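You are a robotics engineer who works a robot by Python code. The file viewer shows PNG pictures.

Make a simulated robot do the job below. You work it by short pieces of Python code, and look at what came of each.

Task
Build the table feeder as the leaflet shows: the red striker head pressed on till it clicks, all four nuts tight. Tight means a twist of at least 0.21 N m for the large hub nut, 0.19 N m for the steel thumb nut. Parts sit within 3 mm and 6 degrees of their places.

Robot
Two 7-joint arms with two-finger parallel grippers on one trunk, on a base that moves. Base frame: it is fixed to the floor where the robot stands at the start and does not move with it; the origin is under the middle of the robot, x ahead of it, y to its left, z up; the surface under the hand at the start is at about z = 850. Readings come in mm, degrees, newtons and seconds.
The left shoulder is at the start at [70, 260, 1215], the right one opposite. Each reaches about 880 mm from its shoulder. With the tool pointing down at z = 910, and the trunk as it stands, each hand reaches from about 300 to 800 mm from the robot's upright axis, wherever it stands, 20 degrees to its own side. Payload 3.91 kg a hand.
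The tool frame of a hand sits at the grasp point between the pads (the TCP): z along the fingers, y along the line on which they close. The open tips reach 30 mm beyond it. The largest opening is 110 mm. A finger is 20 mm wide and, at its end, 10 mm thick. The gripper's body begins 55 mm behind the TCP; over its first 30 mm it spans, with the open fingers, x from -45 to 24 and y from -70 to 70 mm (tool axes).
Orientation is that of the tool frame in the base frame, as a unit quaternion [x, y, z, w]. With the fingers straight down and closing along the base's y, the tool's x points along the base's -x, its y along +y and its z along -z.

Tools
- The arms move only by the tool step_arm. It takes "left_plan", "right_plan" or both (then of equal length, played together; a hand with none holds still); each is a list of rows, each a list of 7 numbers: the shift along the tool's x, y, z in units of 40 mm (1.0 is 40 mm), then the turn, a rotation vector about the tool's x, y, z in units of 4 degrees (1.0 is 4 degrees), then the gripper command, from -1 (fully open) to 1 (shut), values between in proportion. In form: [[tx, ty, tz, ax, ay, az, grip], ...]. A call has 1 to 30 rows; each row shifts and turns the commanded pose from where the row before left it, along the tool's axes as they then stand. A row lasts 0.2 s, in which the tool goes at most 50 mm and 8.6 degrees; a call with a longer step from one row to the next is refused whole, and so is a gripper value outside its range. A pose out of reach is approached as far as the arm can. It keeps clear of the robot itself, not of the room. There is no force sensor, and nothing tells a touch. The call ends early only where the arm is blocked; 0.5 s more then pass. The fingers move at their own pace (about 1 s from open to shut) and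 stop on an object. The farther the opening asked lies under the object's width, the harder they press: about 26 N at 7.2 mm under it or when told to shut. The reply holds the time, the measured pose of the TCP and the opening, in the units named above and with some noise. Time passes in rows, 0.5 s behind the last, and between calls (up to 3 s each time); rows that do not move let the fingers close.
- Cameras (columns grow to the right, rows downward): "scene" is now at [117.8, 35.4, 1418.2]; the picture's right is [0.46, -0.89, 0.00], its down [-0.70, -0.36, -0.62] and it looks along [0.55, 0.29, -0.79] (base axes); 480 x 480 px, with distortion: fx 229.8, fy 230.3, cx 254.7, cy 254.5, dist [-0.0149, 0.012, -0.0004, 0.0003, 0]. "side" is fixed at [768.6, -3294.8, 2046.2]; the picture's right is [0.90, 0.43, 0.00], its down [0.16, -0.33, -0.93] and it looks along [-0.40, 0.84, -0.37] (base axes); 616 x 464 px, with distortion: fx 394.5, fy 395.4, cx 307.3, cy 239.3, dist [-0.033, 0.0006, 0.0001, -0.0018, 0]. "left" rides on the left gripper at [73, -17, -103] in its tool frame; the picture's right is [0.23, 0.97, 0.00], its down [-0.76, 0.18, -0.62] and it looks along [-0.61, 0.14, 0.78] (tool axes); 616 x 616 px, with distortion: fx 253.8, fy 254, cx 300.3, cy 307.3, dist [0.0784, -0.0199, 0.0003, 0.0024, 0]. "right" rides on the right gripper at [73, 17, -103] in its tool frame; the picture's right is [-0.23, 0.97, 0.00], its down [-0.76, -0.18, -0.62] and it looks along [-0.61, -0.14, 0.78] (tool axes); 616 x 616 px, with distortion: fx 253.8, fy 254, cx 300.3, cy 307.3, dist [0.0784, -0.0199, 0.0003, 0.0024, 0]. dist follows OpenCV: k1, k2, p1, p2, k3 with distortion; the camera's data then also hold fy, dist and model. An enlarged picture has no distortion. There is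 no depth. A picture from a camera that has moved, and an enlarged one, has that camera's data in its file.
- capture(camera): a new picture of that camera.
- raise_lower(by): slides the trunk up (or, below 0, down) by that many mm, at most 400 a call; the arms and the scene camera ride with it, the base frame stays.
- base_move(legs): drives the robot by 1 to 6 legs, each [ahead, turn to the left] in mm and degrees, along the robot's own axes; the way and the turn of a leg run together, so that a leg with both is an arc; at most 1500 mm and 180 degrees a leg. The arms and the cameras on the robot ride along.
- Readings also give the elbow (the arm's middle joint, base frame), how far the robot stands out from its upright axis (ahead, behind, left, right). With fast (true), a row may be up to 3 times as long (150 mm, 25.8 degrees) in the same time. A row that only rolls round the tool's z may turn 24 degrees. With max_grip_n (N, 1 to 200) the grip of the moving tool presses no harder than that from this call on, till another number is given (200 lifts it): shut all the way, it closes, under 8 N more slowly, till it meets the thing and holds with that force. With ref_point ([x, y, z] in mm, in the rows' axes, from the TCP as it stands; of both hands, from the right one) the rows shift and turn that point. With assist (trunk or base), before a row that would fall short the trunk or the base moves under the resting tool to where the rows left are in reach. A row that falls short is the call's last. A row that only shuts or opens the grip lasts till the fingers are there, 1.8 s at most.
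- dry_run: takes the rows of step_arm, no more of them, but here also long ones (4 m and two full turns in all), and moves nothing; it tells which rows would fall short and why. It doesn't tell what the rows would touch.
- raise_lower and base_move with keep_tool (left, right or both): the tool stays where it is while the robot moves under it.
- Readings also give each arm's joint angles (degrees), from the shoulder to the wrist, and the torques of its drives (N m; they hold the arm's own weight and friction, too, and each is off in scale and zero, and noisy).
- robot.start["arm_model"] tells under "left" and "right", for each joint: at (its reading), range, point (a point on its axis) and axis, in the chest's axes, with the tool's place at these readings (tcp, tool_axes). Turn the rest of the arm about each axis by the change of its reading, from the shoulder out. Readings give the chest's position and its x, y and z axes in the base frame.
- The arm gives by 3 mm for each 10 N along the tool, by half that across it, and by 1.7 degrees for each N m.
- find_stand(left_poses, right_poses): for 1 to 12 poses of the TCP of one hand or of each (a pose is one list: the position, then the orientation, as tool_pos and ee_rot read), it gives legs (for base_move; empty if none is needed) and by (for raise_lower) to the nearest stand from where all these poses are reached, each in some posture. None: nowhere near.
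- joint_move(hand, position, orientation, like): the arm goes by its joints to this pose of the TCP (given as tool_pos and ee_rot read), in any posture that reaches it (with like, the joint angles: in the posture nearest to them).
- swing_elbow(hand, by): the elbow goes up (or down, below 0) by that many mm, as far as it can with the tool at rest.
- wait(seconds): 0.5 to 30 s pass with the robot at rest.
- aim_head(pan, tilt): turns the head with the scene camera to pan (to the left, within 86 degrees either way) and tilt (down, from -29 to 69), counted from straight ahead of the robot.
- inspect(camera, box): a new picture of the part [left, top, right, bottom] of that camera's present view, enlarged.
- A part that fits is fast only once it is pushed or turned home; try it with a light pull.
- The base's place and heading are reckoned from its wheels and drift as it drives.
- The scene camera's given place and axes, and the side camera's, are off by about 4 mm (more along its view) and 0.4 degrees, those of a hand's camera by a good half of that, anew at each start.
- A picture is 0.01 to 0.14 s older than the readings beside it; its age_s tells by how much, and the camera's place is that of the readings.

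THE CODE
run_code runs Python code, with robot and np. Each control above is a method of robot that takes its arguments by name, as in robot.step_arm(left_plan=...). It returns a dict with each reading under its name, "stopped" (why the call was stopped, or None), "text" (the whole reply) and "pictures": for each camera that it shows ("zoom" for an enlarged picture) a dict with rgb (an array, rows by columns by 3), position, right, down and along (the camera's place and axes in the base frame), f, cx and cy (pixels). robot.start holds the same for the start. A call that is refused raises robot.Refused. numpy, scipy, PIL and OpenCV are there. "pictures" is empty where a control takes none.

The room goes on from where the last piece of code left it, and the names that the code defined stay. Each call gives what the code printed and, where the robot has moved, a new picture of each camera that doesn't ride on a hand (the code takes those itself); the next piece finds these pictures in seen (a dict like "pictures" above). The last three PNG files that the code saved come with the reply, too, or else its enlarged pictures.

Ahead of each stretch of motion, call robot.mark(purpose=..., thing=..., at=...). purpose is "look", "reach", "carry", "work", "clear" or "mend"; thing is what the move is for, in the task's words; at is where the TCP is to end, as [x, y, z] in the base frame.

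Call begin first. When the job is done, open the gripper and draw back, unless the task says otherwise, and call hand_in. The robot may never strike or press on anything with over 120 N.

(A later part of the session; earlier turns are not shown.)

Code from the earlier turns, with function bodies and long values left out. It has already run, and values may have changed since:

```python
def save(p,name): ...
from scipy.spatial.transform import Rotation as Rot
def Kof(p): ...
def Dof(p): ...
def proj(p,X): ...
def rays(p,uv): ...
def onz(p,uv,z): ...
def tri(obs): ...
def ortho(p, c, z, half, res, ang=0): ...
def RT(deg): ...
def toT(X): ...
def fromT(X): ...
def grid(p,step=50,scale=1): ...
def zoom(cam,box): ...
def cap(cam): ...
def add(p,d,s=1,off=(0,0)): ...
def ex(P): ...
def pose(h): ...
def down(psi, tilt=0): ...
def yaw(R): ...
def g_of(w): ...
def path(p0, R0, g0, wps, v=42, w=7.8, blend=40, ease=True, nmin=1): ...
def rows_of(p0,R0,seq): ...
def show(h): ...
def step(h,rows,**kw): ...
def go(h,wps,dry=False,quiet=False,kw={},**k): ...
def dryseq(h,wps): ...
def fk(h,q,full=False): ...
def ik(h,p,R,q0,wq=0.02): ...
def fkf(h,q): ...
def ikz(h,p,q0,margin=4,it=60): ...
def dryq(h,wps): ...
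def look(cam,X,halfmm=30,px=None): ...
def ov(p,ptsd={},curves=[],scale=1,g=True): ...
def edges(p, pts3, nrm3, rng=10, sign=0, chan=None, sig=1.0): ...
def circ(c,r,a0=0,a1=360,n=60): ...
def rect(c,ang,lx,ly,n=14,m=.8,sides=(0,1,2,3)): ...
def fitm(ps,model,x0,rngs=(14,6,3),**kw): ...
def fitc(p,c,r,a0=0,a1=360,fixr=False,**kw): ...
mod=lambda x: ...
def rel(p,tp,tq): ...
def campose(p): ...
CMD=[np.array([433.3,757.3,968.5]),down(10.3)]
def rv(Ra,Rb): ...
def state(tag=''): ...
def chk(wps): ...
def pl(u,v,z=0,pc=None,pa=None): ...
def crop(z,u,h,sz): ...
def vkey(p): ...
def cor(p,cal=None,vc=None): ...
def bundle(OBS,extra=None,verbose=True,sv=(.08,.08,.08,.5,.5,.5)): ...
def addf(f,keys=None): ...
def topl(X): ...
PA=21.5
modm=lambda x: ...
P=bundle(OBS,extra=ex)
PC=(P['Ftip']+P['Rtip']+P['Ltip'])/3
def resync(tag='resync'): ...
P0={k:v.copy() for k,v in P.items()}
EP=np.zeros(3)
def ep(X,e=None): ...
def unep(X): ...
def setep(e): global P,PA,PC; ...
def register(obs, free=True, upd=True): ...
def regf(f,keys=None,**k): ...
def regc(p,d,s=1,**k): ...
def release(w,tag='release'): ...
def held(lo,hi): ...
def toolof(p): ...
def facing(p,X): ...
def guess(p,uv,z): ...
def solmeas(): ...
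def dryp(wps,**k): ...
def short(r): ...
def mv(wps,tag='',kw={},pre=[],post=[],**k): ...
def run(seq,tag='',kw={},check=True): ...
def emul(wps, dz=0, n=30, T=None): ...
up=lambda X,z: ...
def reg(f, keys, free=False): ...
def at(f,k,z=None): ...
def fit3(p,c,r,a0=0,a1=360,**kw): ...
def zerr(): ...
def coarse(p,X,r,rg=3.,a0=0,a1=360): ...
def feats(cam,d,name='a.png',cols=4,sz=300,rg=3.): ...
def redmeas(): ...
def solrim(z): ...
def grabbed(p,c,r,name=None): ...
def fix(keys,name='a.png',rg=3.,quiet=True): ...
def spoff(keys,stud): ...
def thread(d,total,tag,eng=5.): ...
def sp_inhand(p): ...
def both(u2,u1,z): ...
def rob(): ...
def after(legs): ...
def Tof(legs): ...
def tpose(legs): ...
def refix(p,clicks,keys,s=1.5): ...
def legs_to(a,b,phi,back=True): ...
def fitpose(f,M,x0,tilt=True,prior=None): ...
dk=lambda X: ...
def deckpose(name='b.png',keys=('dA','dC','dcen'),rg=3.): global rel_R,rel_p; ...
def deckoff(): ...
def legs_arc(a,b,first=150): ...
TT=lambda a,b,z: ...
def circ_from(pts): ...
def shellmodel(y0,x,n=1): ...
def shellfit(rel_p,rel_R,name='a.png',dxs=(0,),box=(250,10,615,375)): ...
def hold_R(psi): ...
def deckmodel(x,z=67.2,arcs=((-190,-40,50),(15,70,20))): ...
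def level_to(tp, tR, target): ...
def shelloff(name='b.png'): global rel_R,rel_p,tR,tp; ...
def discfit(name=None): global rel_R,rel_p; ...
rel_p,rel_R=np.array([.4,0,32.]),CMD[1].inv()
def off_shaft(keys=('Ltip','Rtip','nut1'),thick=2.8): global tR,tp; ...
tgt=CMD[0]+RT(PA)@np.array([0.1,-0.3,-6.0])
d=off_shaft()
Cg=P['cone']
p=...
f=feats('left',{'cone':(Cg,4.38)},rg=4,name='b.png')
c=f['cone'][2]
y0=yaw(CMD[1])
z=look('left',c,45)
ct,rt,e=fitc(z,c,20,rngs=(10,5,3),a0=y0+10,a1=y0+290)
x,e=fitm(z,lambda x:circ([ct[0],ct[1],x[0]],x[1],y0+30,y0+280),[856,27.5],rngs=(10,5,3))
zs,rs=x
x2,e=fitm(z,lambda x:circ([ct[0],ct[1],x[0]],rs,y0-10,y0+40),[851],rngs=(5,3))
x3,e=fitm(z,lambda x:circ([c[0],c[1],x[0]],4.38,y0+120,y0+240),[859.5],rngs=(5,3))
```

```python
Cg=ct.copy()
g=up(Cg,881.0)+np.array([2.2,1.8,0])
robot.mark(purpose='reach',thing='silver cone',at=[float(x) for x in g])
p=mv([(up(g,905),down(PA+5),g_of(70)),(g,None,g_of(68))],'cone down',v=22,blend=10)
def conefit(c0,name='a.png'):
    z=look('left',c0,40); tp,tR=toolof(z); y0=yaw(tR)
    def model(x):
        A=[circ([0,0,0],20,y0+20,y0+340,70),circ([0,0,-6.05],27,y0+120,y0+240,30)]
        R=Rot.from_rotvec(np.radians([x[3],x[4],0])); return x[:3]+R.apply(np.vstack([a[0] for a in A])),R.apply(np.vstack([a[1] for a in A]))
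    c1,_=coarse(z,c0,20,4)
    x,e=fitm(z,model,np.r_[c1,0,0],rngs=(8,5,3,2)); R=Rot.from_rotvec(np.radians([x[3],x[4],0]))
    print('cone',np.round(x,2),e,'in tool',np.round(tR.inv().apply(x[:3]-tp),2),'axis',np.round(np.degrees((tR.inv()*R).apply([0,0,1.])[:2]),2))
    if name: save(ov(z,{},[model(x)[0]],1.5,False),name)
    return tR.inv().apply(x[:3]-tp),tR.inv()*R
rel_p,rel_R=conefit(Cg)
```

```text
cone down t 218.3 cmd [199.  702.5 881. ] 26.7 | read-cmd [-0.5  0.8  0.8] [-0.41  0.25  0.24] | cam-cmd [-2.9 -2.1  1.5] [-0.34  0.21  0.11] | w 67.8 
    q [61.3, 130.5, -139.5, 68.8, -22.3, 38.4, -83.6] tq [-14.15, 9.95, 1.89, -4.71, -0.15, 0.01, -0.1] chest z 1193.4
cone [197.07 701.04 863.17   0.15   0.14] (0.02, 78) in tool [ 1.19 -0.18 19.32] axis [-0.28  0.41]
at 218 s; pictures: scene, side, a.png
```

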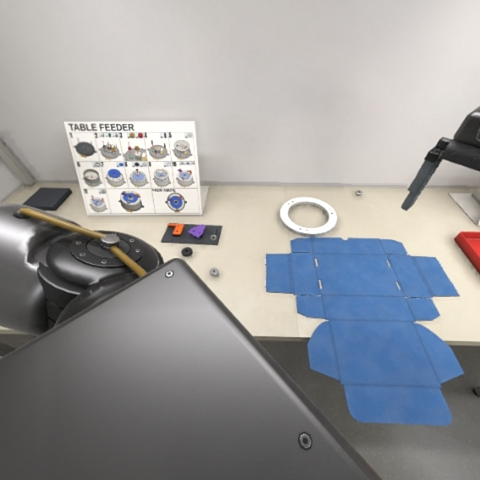

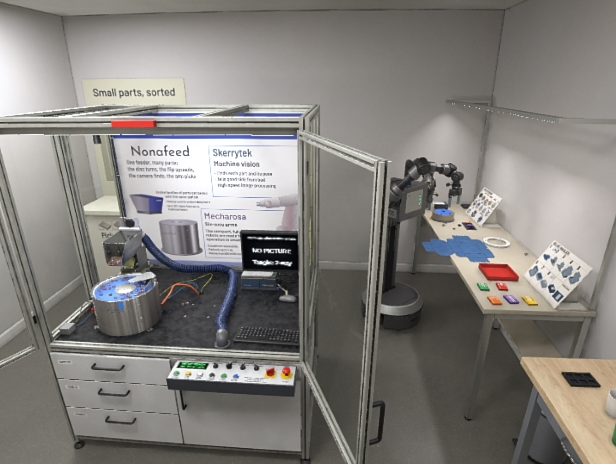

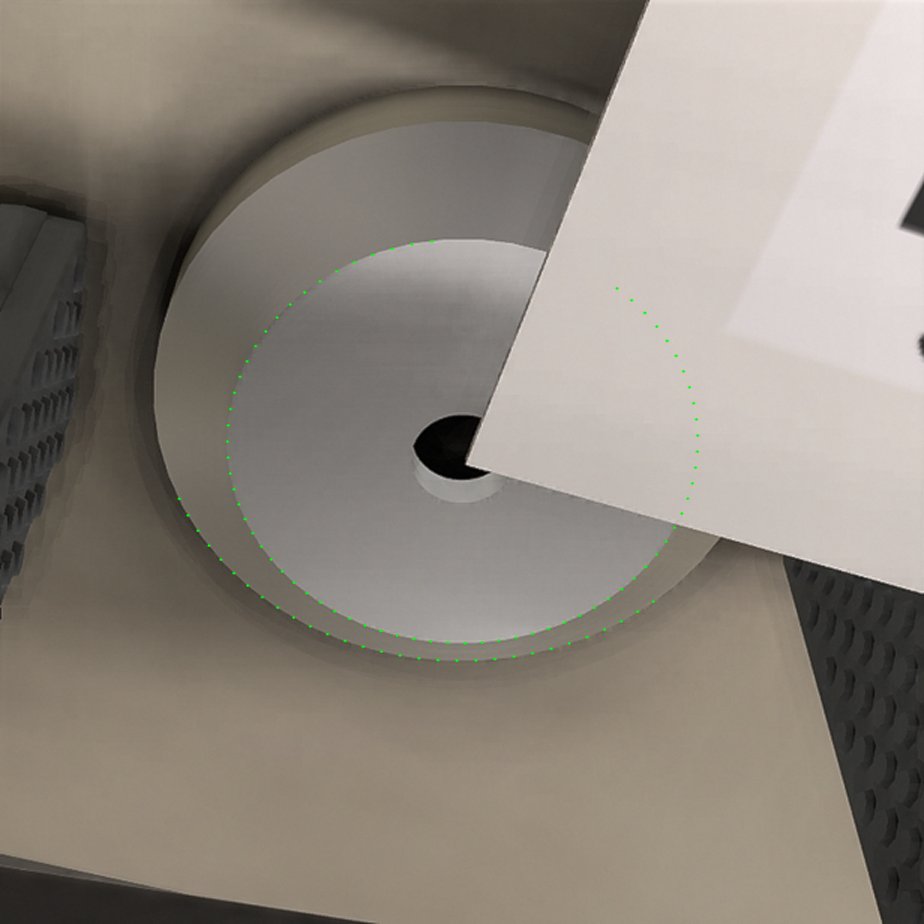

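```python
g=CMD[0]+CMD[1].apply([0.8,0,0.4])
p=mv([(g,)],'cone grip',post=[1.0]); held(50,56)
tp,tR=toolof(p); rel_p,rel_R=conefit(tp+tR.apply(rel_p-[.6,0,.3]),name=None)
hov=up(P['shaft'],PC[2]+96.8+2.5+rel_p[2]+3.75-1.5)+RT(PA)@np.array([-0.3,1.3,0])-down(PA).apply(rel_p*[1,1,0])
robot.mark(purpose='carry',thing='silver cone',at=[float(x) for x in hov-[0,0,18]])
back=RT(PA)@np.array([-4,0,0])
p=mv([(up(CMD[0],930)+back,),(up(CMD[0],1000)+back*2,),(up(hov,1002),down(PA)),(hov,)],'cone carry',v=40,blend=16)
f,(tp,tR)=fix(['Ltip','Rtip','nut1'],rg=3.5,name=None)
rel_p,rel_R=conefit(tp+tR.apply(rel_p),name='a.png'); d=off_shaft(thick=3.75)
save(p['rgb'],'b.png')
```

```text
cone grip t 219.5 cmd [199.7 702.9 880.6] 26.7 | read-cmd [-0.8  0.5  1.1] [-0.41  0.25  0.24] | cam-cmd [-3.1 -2.4  1.8] [-0.34  0.22  0.11] | w 52.7 
    q [61.3, 130.5, -139.5, 68.7, -22.3, 38.4, -83.6] tq [-14.72, 9.33, 1.91, -4.16, -0.05, 0.0, -0.04] chest z 1193.4
cone [197.48 700.83 863.1    0.05   0.13] (0.05, 75) in tool [ 1.04 -0.03 19.3 ] axis [-0.25  0.31]
cone carry t 222.6 cmd [377.8 446.4 971.5] 21.7 | read-cmd [ 0.8 -0.6  3.3] [-0.38  0.16  0.32] | cam-cmd [ 0.4 -1.1  3.9] [-0.32  0.19  0.5 ] | w 52.7 
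    q [24.8, 141.4, -90.7, 130.1, -24.9, 10.4, -48.3] tq [-4.8, 14.55, 3.48, -1.7, -0.13, 0.09, -0.12] chest z 1192.5
view [ 0.04  0.    0.   -0.32 -0.69 -0.91] res [0.  0.1 0.3]
cone [378.82 444.95 955.28   0.02  -0.02] (0.02, 95) in tool [ 1.09 -0.07 19.25] axis [-0.31  0.21]
view [ 0.05 -0.    0.   -0.32 -0.69 -0.92] res [0.  0.1 0.3]
to shaft [ 0.95  0.4  -4.02]
at 223 s; pictures: scene, side, a.png, b.png
```

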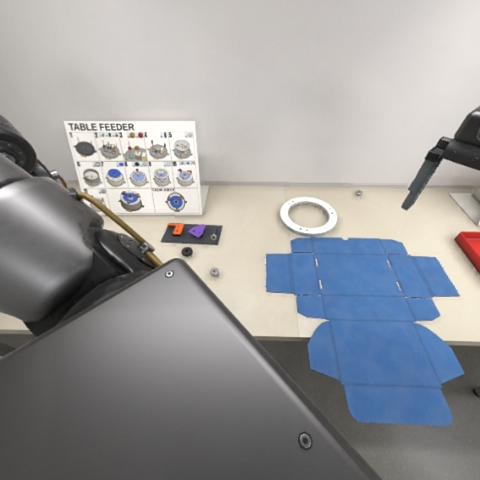

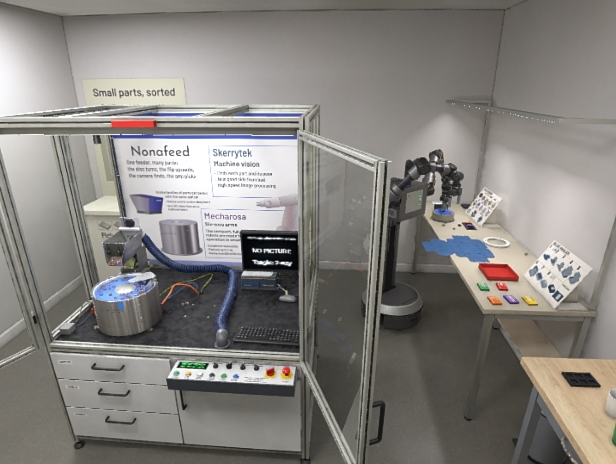

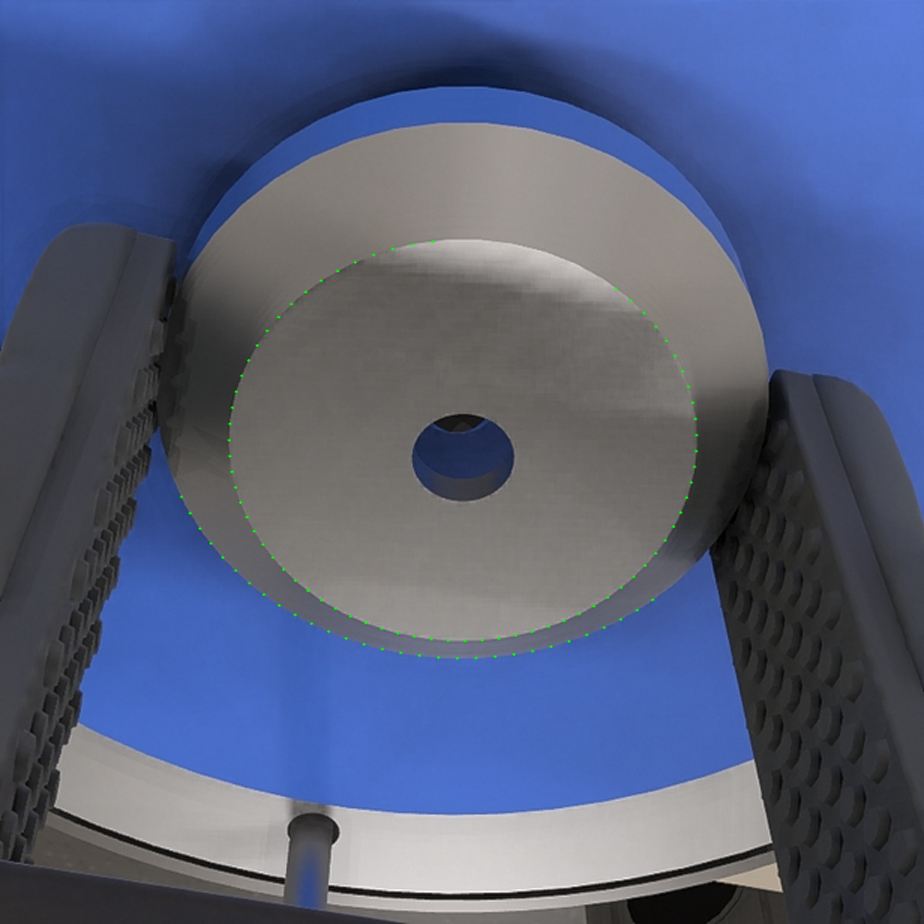

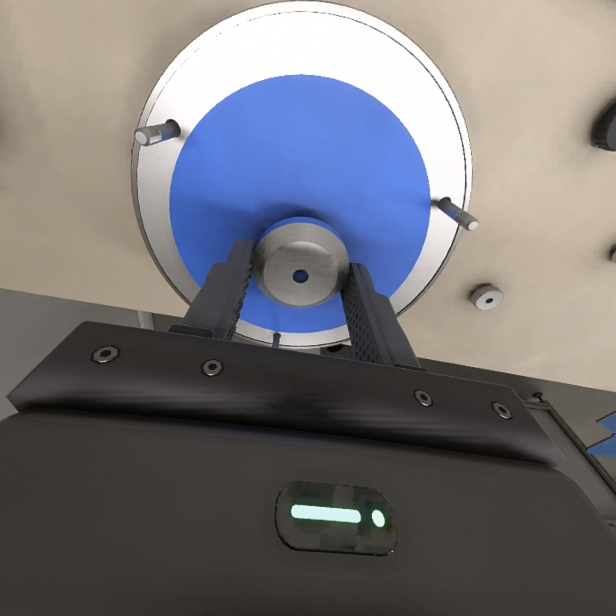

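```python
p=mv([(CMD[0]+d*[.8,.8,0]+[0,0,-2.6],)],'cone hover',v=4)
d=off_shaft(thick=3.75)
if np.linalg.norm(d[:2])<1.0:
    p=mv([(CMD[0]+d*[.7,.7,1]+[0,0,-4.5],)],'cone start',v=3.5); d=off_shaft(thick=3.75)
    if d[2]>2:
        p=mv([(CMD[0]-[0,0,16.4+0.8-d[2]],)],'cone down',v=10)
        f,(tp,tR)=fix(['Ltip','Rtip','nut1'],rg=3,name=None); rp2,_=conefit(tp+tR.apply(rel_p),name='a.png'); print('cone top',topl(tp+tR.apply(rp2)),zerr())
save(p['rgb'],'b.png')
```

```text
cone hover t 223.2 cmd [378.4 446.9 968.9] 21.7 | read-cmd [ 0.5 -0.   2.3] [-0.38  0.16  0.32] | cam-cmd [-0.6 -2.2  3.8] [-0.27  0.17  0.34] | w 52.7 
    q [25.0, 141.0, -91.0, 129.9, -24.8, 10.0, -48.4] tq [-3.59, 14.64, 3.02, -1.2, -0.08, -0.05, -0.07] chest z 1192.5
view [ 0.03 -0.    0.12  0.33  0.46 -0.51] res [0.1 0.1 0.2]
to shaft [ 0.48 -0.09 -1.67]
cone start t 224.1 cmd [378.8 447.  962.7] 21.7 | read-cmd [ 0.7 -1.6  2. ] [-0.38  0.16  0.32] | cam-cmd [-0.7 -0.8  2.2] [-0.27  0.16  0.46] | w 52.7 
    q [25.3, 139.9, -91.6, 129.7, -24.7, 9.1, -48.4] tq [-3.95, 14.62, 2.6, -1.47, -0.08, -0.07, -0.07] chest z 1192.5
view [ 0.02 -0.01 -0.02  0.84 -0.84  0.5 ] res [0.  0.1 0.1]
to shaft [-0.26  0.03  5.03]
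cone down t 225.0 cmd [378.8 447.  950.6] 21.7 | read-cmd [ 0.2 -1.3  3.2] [-0.02  0.11  0.32] | cam-cmd [-2.1 -0.6  3.5] [-0.04  0.12  0.36] | w 52.7 
    q [25.9, 138.1, -92.7, 129.4, -24.4, 7.3, -48.4] tq [-3.4, 13.35, 2.44, -0.07, 0.21, 0.45, -0.14] chest z 1192.6
view [-0.06  0.01  0.13  1.76 -1.08  0.27] res [0.1 0.4 0.4]
cone [379.33 445.81 935.07   0.16   0.05] (0.13, 94) in tool [ 1.11 -0.09 19.24] axis [-0.18  0.2 ]
cone top [ 0.372  0.342 84.406] 3.3539531234030164
at 225 s; pictures: scene, side, a.png, b.png
```

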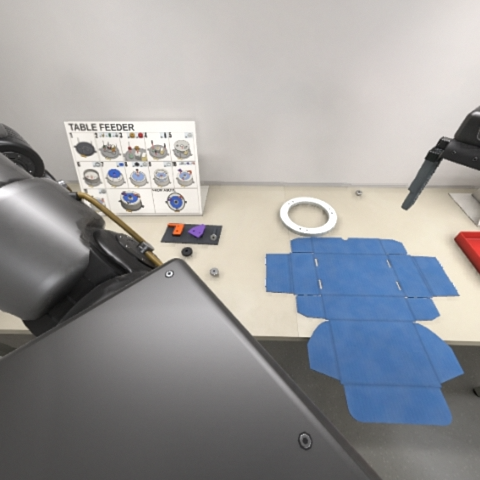

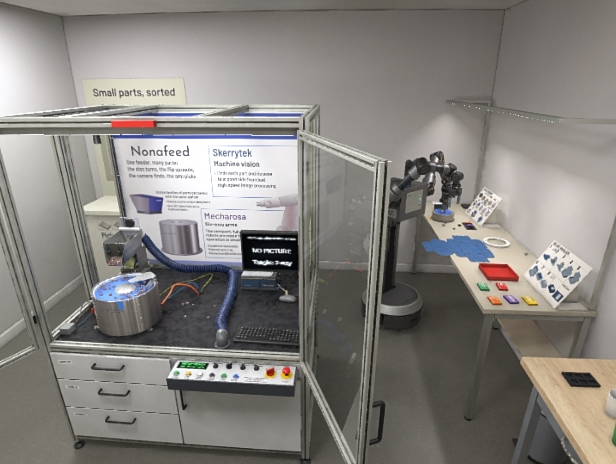

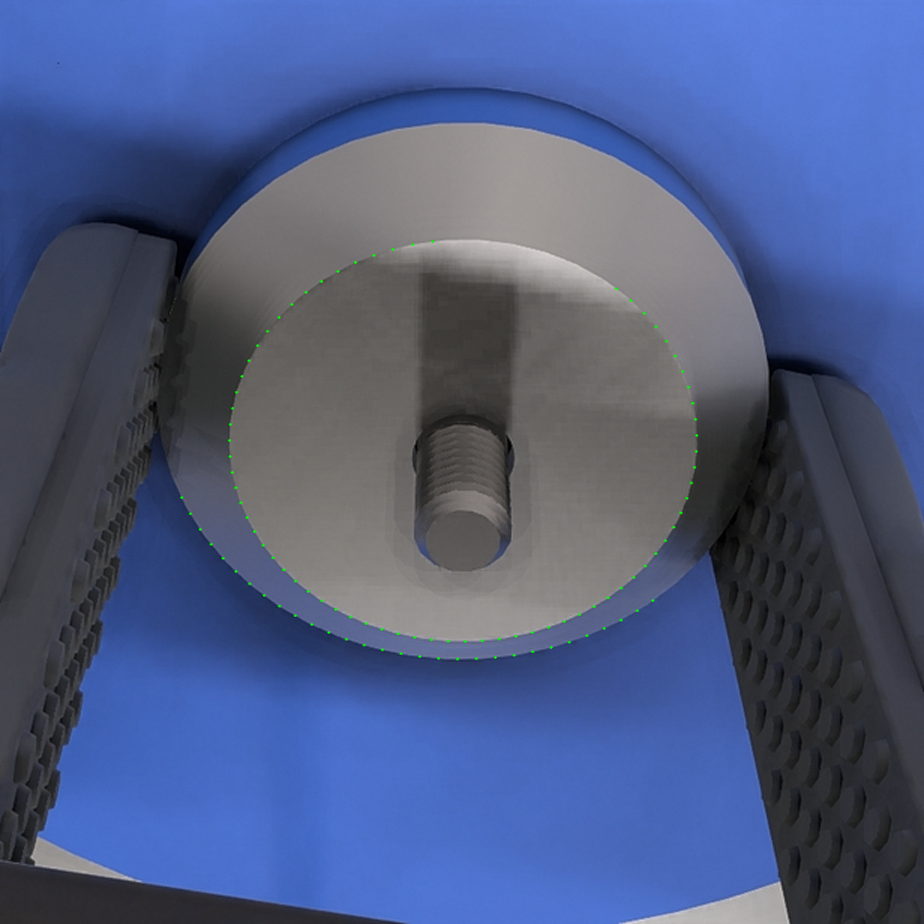

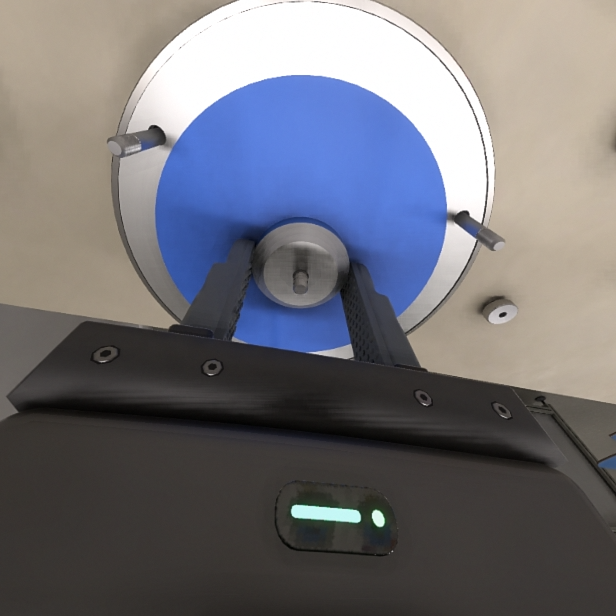

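```python
robot.mark(purpose='clear',thing='silver cone',at=[float(x) for x in up(CMD[0],992)])
release(64)
Hg=P['hub']
wps=[(up(CMD[0],993),down(PA+12),g_of(62)),(up(Hg,993)+RT(PA)@np.array([-12,20,0]),down(PA+75)),(up(Hg,925),down(PA+100),g_of(54))]
print(emul(wps+[(up(Hg,882),),(up(Hg,995),down(PA+130)),(pl(0,0,145),down(PA+205)),(pl(0,0,115),)]))
robot.mark(purpose='reach',thing='hub nut',at=[float(x) for x in up(Hg,883)])
p=mv(wps,'hub hover',blend=25)
f=feats('left',{'hub':(Hg,4.35)},rg=4,name=None)
save(ov(p,{'d':Hg},[],1.5),'a.png')
z=look('left',Hg,28); z['rgb']=np.clip((z['rgb']/255.)**.6*290,0,255).astype(np.uint8); save(ov(z,{},[],1.5),'b.png')
z=look('scene',Hg,28); save(ov(z,{},[],1.5,False),'c.png')
```

```text
release t 225.5 cmd [378.8 447.  950.6] 21.7 | read-cmd [ 0.2 -0.9  1. ] [-0.16  0.2   0.32] | cam-cmd [-1.1 -1.   2.6] [-0.23  0.23  0.46] | w 63.9 
    q [25.9, 138.0, -92.8, 129.4, -24.4, 7.1, -48.5] tq [-4.46, 15.19, 2.49, -0.73, -0.02, -0.21, 0.0] chest z 1192.4
ok
hub hover t 229.0 cmd [548.6 302.  925. ] 121.7 | read-cmd [ 0.7 -0.   1.3] [-0.1   0.06  0.41] | cam-cmd [ 1.1 -1.5  1.4] [-0.17 -0.06  0.4 ] | w 53.9 
    q [-10.0, 124.9, -36.7, 129.4, -32.9, 2.4, 88.5] tq [6.75, 16.25, 4.02, -0.83, -0.14, -0.01, -0.06] chest z 1192.8
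hub [548.3  301.28 863.38] d [-0.26 -0.76] r 4.37 (0.03, 59) score 2.57
at 229 s; pictures: scene, side, a.png, b.png, c.png
```

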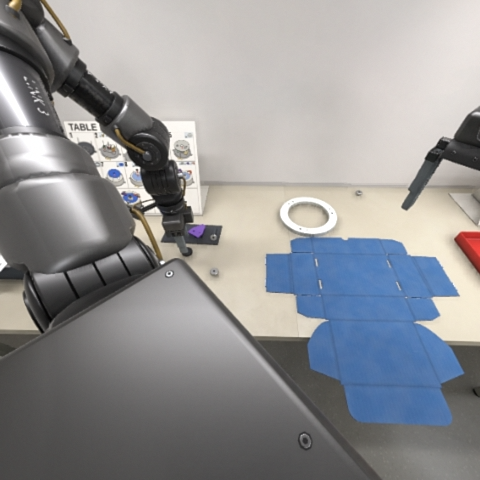

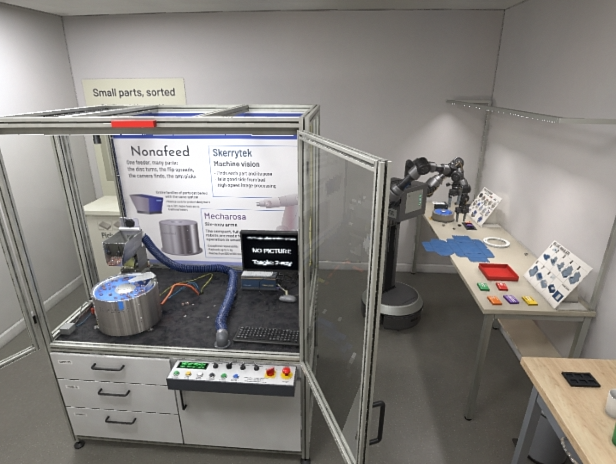

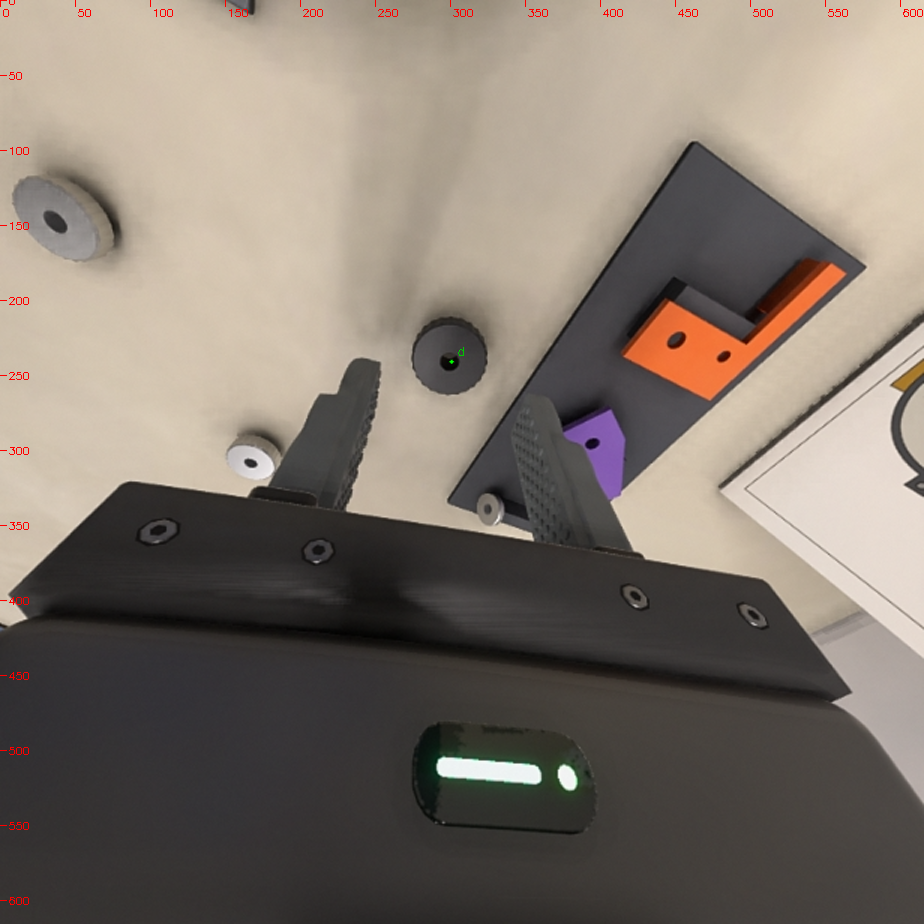

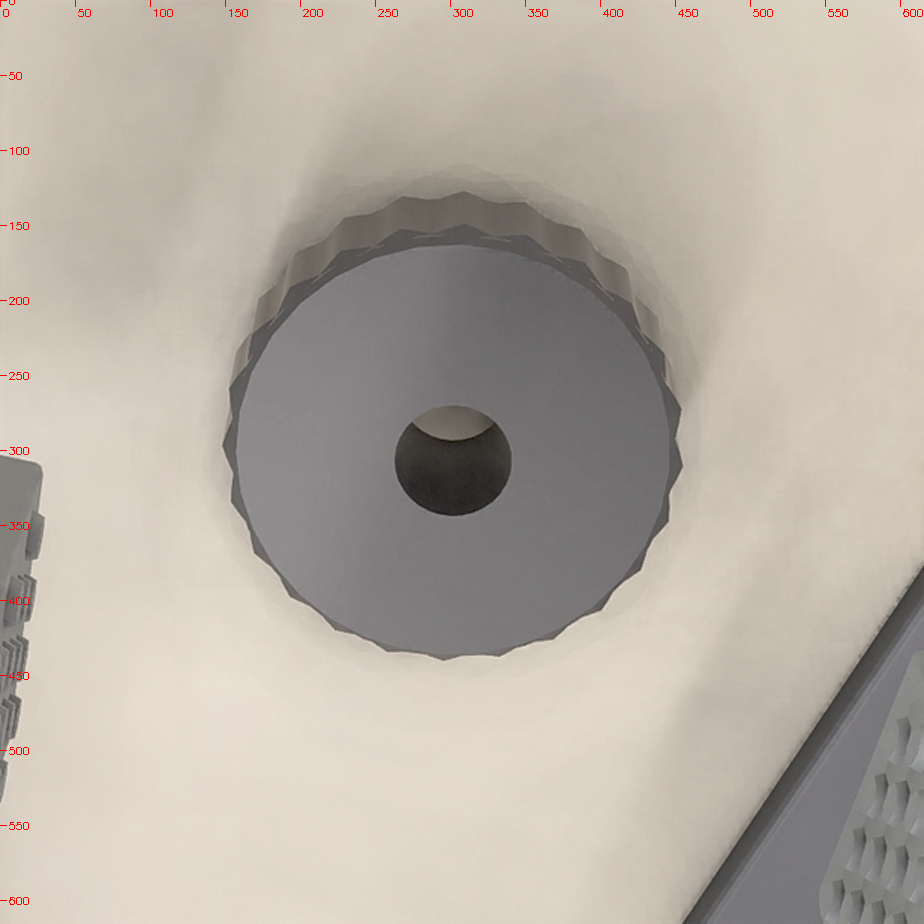

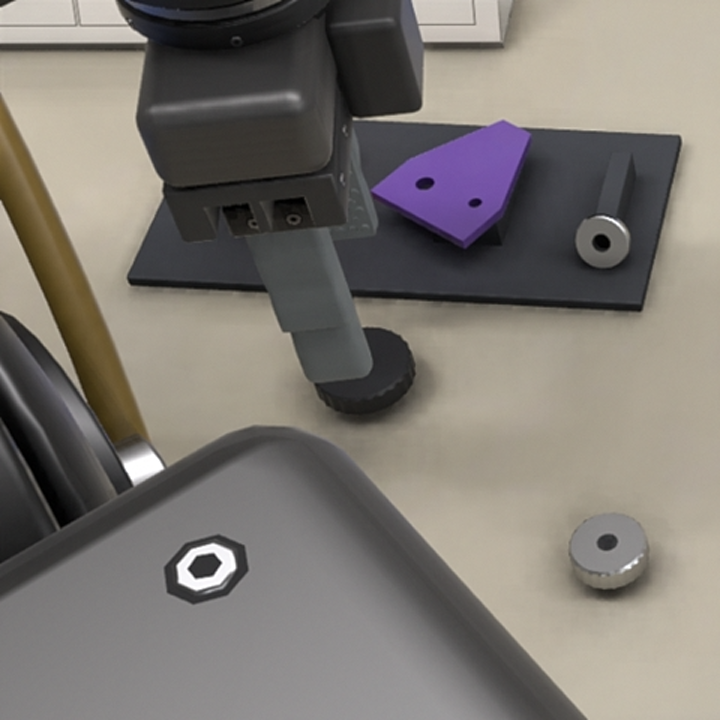

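```python
Pfull_b=cap('left'); Zw_b=look('left',P['wash'],25); Zo_b=look('left',P['oh'],50); Zw_s=look('scene',P['wash'],25)
z=look('left',Hg,28); c=f['hub'][2]
cf,rf,e=fitc(z,c,16,rngs=(8,4,3),a0=yaw(CMD[1])+100,a1=yaw(CMD[1])+260); print(cf,rf,e)
x3,e=fitm(z,lambda x:circ([c[0],c[1],x[0]],4.37,yaw(CMD[1])+140,yaw(CMD[1])+220),[850.6],rngs=(8,5,3)); print('hole bottom',x3,e)
tp,tR=toolof(z); g=up(c,883.6)-(tp-CMD[0])*[.8,.8,1]
p=mv([(up(g,897),None,g_of(48)),(g,None,g_of(46))],'hub down',v=20,blend=8)
def nutfit(c0,rh,name=None,rflat=None):
    z=look('left',c0,14); tp,tR=toolof(z)
    c1,_=coarse(z,c0,rh,3); c2,r2,e=fitc(z,c1,rh,rngs=(5,3,2))
    x,e3=fit3(z,c2,rh,rngs=(3,2))
    print('nut',np.round(c2,2),'r',round(r2,3),e,'in tool',np.round(tR.inv().apply(c2-tp),2),'| by radius',np.round(tR.inv().apply(x-tp),2))
    if name: save(ov(z,{},[circ(c2,r2)[0]],1.2,False),name)
    return tR.inv().apply(c2-tp)
rp=nutfit(c,4.37,'a.png')
```

```text
[548.066 301.47  863.383] 16.750725318809703 (0.77, 55)
hole bottom [849.52] (0.01, 57)
hub down t 230.4 cmd [547.4 302.5 882.2] 121.7 | read-cmd [ 1.4 -0.8 -0.4] [-0.1   0.06  0.41] | cam-cmd [ 0.3 -1.  -0. ] [-0.15  0.08  0.27] | w 46.5 
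    q [-15.1, 118.4, -34.3, 127.2, -33.6, -3.0, 87.0] tq [6.83, 16.62, 3.72, -0.17, -0.2, -0.03, -0.09] chest z 1192.8
nut [547.39 302.5  863.38] r 4.304 (0.01, 54) in tool [ 1.06  0.24 18.78] | by radius [-0.04  0.5  20.6 ]
at 230 s; pictures: scene, side, a.png
```

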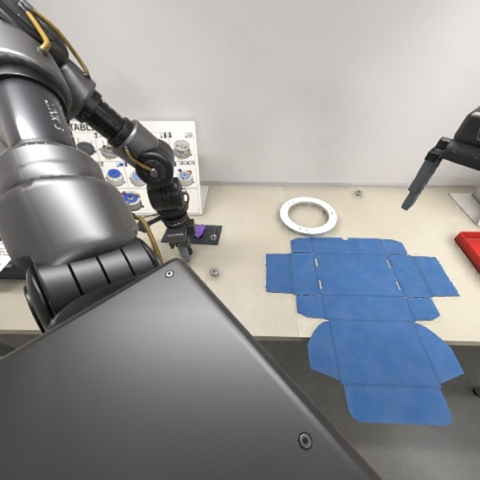

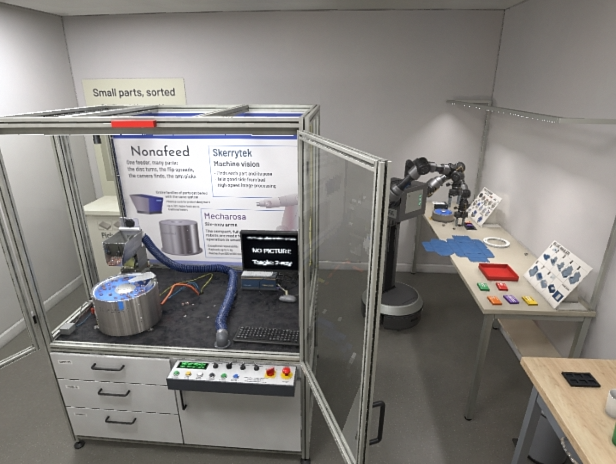

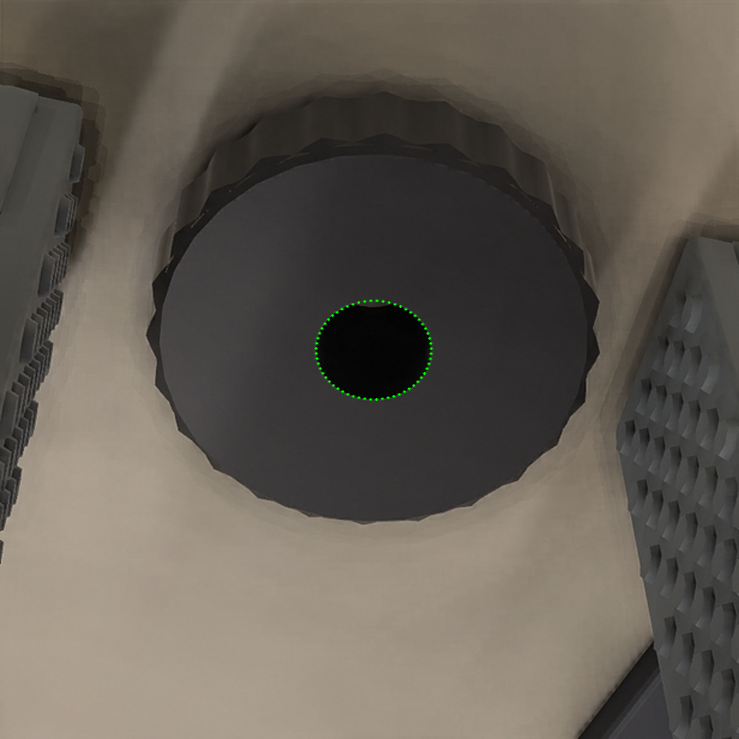

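```python
p=mv([],'hub grip',post=[1.0]); held(30,36)
def nut_in(rh,rp0,name=None):
    p=cap('left'); tp,tR=toolof(p); c0=tp+tR.apply(rp0); z=look('left',c0,14)
    c1,_=coarse(z,c0,rh,3); x,e=fit3(z,c1,rh,rngs=(5,3,2)); r=tR.inv().apply(x-tp); print('nut in tool',np.round(r,2),e)
    if name: save(ov(z,{},[circ(x,rh)[0]],1.2,False),name)
    return r
rel_p=nut_in(4.35,[.3,0,20.1]); rel_R=CMD[1].inv(); NH=13.8
Rn=down(PA+208); hov=up(P['shaft'],PC[2]+96.8+3.0+rel_p[2]+NH-1.5)+RT(PA)@np.array([0.2,1.5,0])-Rn.apply(rel_p*[1,1,0])
robot.mark(purpose='carry',thing='hub nut',at=[float(x) for x in hov])
wps=[(up(CMD[0],985),down(PA+120)),(up(CMD[0],1003)+(hov-CMD[0])*[.3,.3,0],down(PA+145)),(up(hov,1005),down(PA+200)),(hov,Rn)]
p=mv(wps,'hub carry',blend=20)
save(ov(p,{k:P[k] for k in ['shaft','nut1','nut2','Ltip','Rtip','Ftip','Lscrew','Rscrew','oH','pH']},[],1.5),'a.png')
```

```text
hub grip t 231.4 cmd [547.4 302.5 882.2] 121.7 | read-cmd [ 1.2 -0.6  0. ] [-0.1   0.06  0.41] | cam-cmd [ 0.2 -0.7  0.4] [-0.17  0.1   0.27] | w 31.7 
    q [-15.0, 118.4, -34.5, 127.2, -33.6, -3.0, 87.0] tq [7.07, 16.64, 2.87, 0.9, -0.16, 0.07, -0.08] chest z 1192.8
nut in tool [ 0.44 -0.16 20.07] (0.01, 54)
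hub carry t 235.1 cmd [379.3 447.6 982.8] -130.3 | read-cmd [-0.9 -1.9  0.9] [-0.1   0.21 -0.05] | cam-cmd [-1.8 -1.7  1.3] [-0.15  0.1   0.1 ] | w 31.7 
    q [29.9, 142.6, -88.4, 130.1, -31.7, 11.5, 159.2] tq [-3.99, 13.33, 3.36, -1.41, -0.02, 0.0, -0.11] chest z 1193.0
at 235 s; pictures: scene, side, a.png
```

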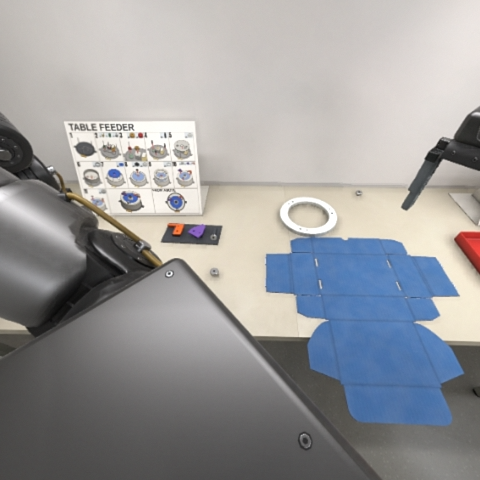

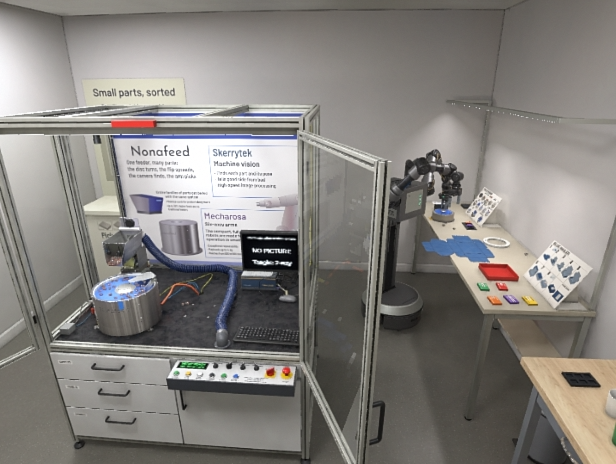

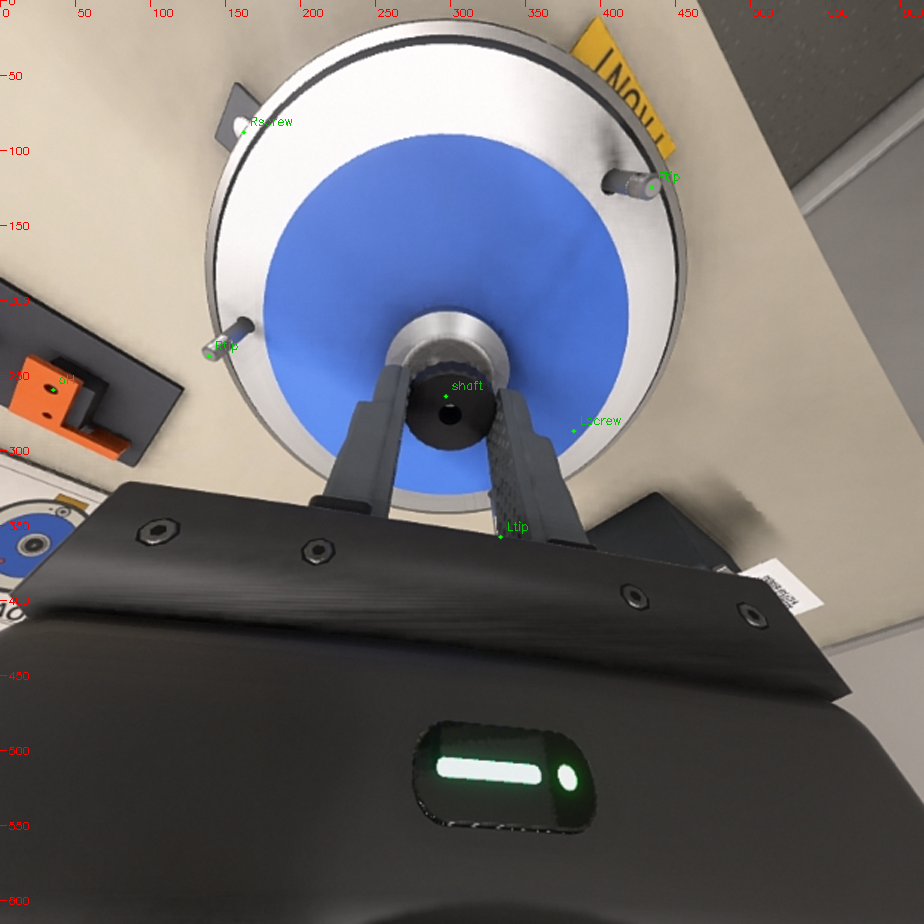

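```python
rel_p=nut_in(4.35,rel_p); rel_R=CMD[1].inv()
d=off_shaft(keys=('Ftip','Rtip','oH'),thick=NH)
zz=cap('left'); y0=yaw(CMD[1])
x,e=fitm(zz,lambda x:circ(x,78.0,y0-100,y0+100,80),pl(.6,.2,70.4),rngs=(4,3,2)); print('disc',topl(x),e)
z=look('left',up(P['shaft'],PC[2]+80),30); x,e=fitm(z,lambda x:circ([x[0],x[1],PC[2]+84.4],20.0,y0-50,y0+50,40),P['shaft'][:2],rngs=(6,3,2)); print('cone',topl(np.r_[x,0]),e)
save(ov(z,{'s':P['shaft']},[circ(np.r_[x,PC[2]+84.4],20)[0]],1.5,False),'b.png')
for rows in ([[0,0,0.002,0,0,5.9,1]],[[0,0,0.0,0,0,5.9,1]],[[0.001,0,0.0,0,0,5.9,1]]):
    try: print(robot.dry_run(left_plan=rows)['text'][:200])
    except Exception as ex: print('refused',ex)
```

```text
nut in tool [ 0.45 -0.17 20.01] (0.04, 60)
view [ 0.04  0.14  0.15  0.4  -0.22 -0.24] res [0.1 0.4 0.6]
to shaft [ 1.99 -0.22 -2.63]
disc [ 1.123  0.223 70.146] (0.02, 80)
cone [   0.768    0.552 -850.668] (0.23, 40)
every row is in reach
every row is in reach
every row is in reach
at 235 s; pictures: scene, side, b.png
```

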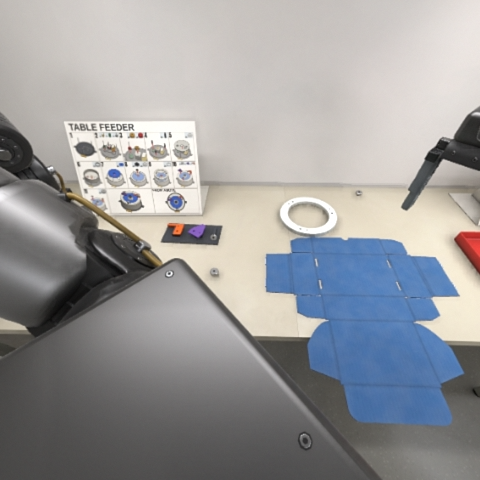

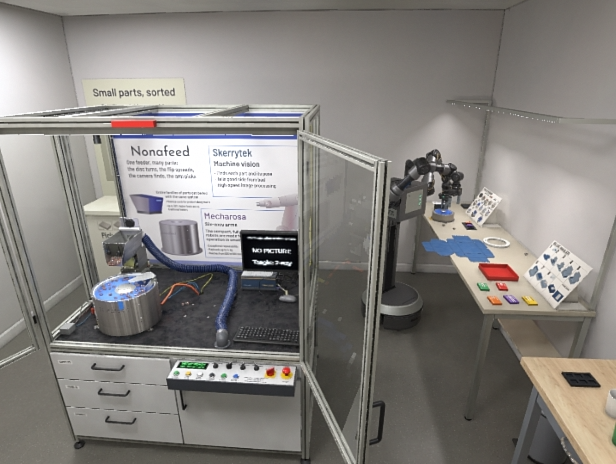

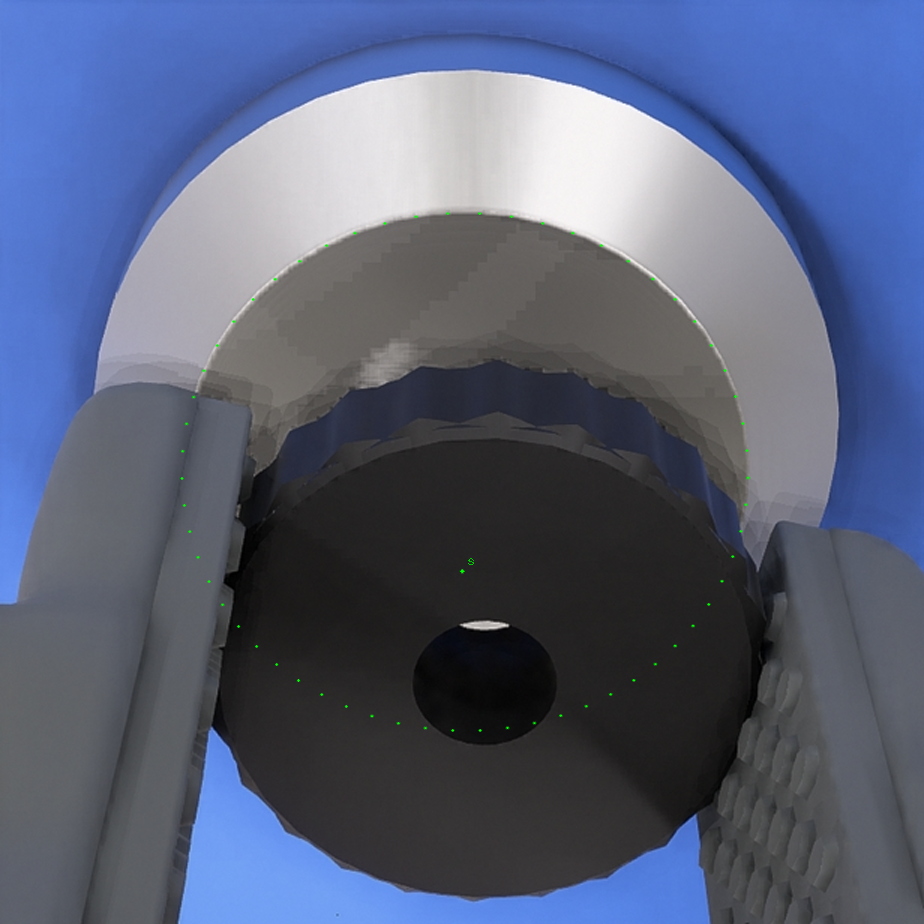

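```python
P0['shaft']=unep(up(pl(0.72,0.22),P['shaft'][2])); setep(EP.copy())
KEYS=('Ftip','Rtip','oH')
p=mv([(CMD[0]+RT(PA)@np.array([2.0,0,-1.2]),)],'hub hover',v=3)
d=off_shaft(keys=KEYS,thick=NH)
if np.linalg.norm(d[:2])<1.0:
    p=mv([(CMD[0]+d*[.7,.7,1]+[0,0,-4.0],)],'hub start',v=3); rel_p=nut_in(4.35,rel_p); d=off_shaft(keys=KEYS,thick=NH); print(zerr())
save(p['rgb'],'a.png')
```

```text
hub hover t 235.8 cmd [381.2 448.3 981.6] -130.3 | read-cmd [-0.3 -0.   1.6] [-0.1   0.21 -0.15] | cam-cmd [-1.3 -1.1  1.9] [-0.05  0.19  0.1 ] | w 31.7 
    q [29.8, 142.3, -88.2, 129.7, -31.7, 11.7, 159.2] tq [-4.34, 13.22, 2.95, -1.76, -0.1, -0.05, -0.12] chest z 1193.0
view [ 0.    0.07  0.02  0.39 -0.94  0.22] res [0.1 0.3 0.4]
to shaft [-0.19  0.15 -2.45]
hub start t 236.9 cmd [381.  448.4 975.2] -130.3 | read-cmd [-0.1 -0.8  1.8] [-0.14  0.31 -0.15] | cam-cmd [-1.  -1.1  2.2] [-0.16  0.37  0.02] | w 31.7 
    q [30.0, 141.4, -88.7, 129.4, -31.7, 11.0, 159.2] tq [-5.14, 13.88, 4.05, -2.28, 0.16, -0.22, -0.1] chest z 1193.0
nut in tool [ 0.39 -0.15 20.11] (0.02, 60)
view [ 0.01 -0.01  0.1   0.52 -0.49  0.47] res [0.1 0.1 0.1]
to shaft [-0.67 -0.28  3.55]
2.011650094799734
at 237 s; pictures: scene, side, a.png
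```

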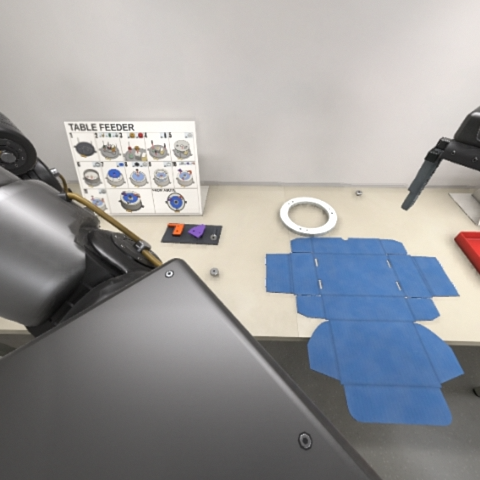

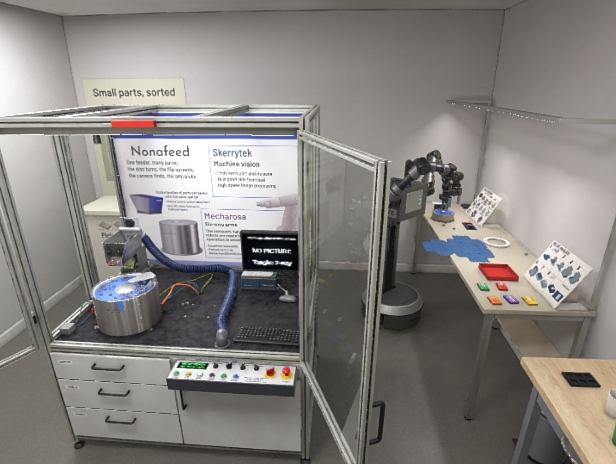

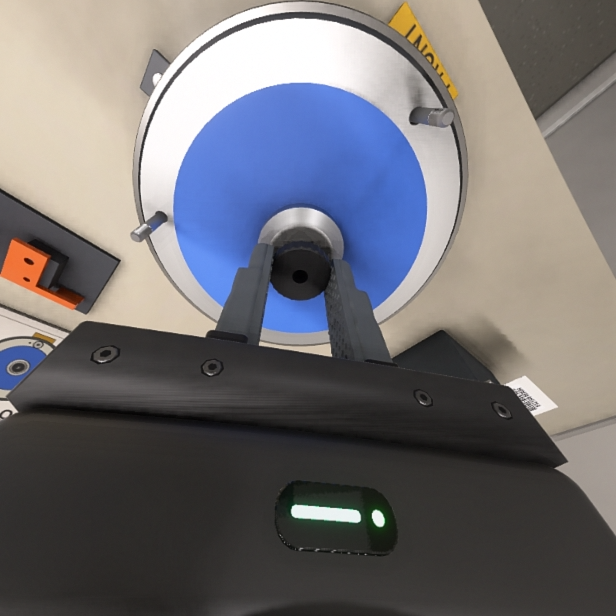

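```python
robot.mark(purpose='work',thing='hub nut',at=[float(x) for x in CMD[0]-[0,0,9]])
p=mv([(CMD[0]+RT(PA)@np.array([-0.4,-0.1,-4.0]),)],'hub lower',v=3); rel_p=nut_in(4.35,rel_p); d=off_shaft(keys=KEYS,thick=NH); print(zerr())
z=look('left',up(P['shaft'],PC[2]+95),30); z['rgb']=np.clip((z['rgb']/255.)**.6*290,0,255).astype(np.uint8); save(z['rgb'],'a.png')
```

```text
hub lower t 238.0 cmd [380.7 448.1 971.2] -130.3 | read-cmd [-0.8 -0.2  2. ] [-0.14  0.31 -0.15] | cam-cmd [-0.3 -1.1  2.3] [-0.21  0.28  0.05] | w 31.7 
    q [30.3, 140.8, -89.2, 129.4, -31.5, 10.3, 159.2] tq [-4.95, 13.92, 4.44, -2.52, 0.27, -0.3, -0.03] chest z 1193.0
nut in tool [ 0.36 -0.15 20.16] (0.21, 54)
view [ 0.04  0.08  0.09 -0.18 -0.45  0.05] res [0.1 0.3 0.4]
to shaft [-0.33 -0.18  7.92]
2.1559357291714605
at 238 s; pictures: scene, side, a.png
```

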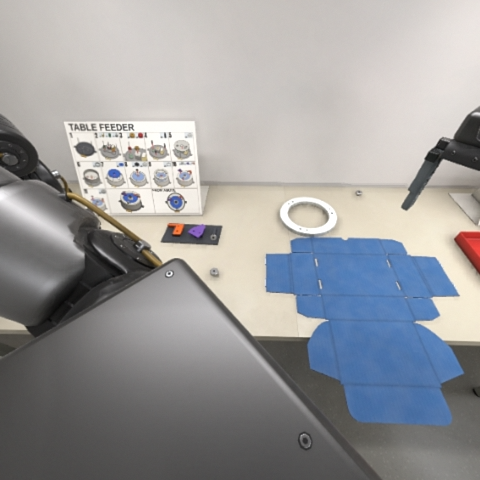

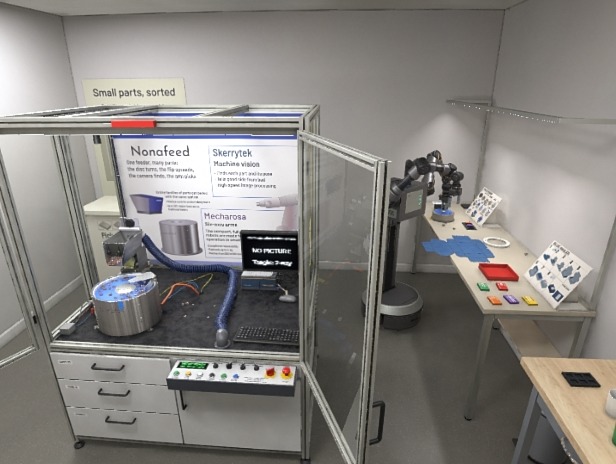

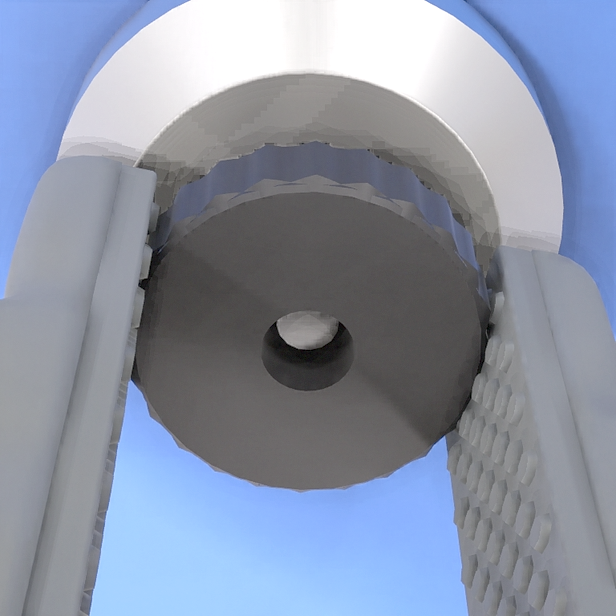

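```python
p=mv([(CMD[0]+[0,0,-4.5],)],'hub lower',v=3); rel_p=nut_in(4.35,rel_p); d=off_shaft(keys=KEYS,thick=NH); print(zerr())
def bright(z,g=.6,k=290): z=dict(z); z['rgb']=np.clip((z['rgb']/255.)**g*k,0,255).astype(np.uint8); return z
z=look('left',up(P['shaft'],PC[2]+95),30); save(bright(z),'a.png')
z=look('side',pl(0,0,90),60); save(ov(z,{},[],1.5,False),'b.png')
```

```text
hub lower t 238.9 cmd [380.7 448.1 966.7] -130.3 | read-cmd [ 1.1 -0.9  5.7] [ 0.05 -0.1  -0.  ] | cam-cmd [-1.2 -1.4  6.4] [ 0.01 -0.13  0.02] | w 31.7 
    q [30.5, 140.7, -89.6, 129.5, -31.3, 9.8, 159.0] tq [-4.56, 10.28, 2.34, -0.2, 0.17, -0.09, -0.06] chest z 1192.5
nut in tool [ 0.51 -0.18 19.91] (0.05, 57)
view [ 0.04  0.15  0.09 -0.04 -0.59  0.2 ] res [0.1 0.4 0.5]
to shaft [ 0.45 -0.01  7.92]
6.063074181106344
at 239 s; pictures: scene, side, a.png, b.png
```

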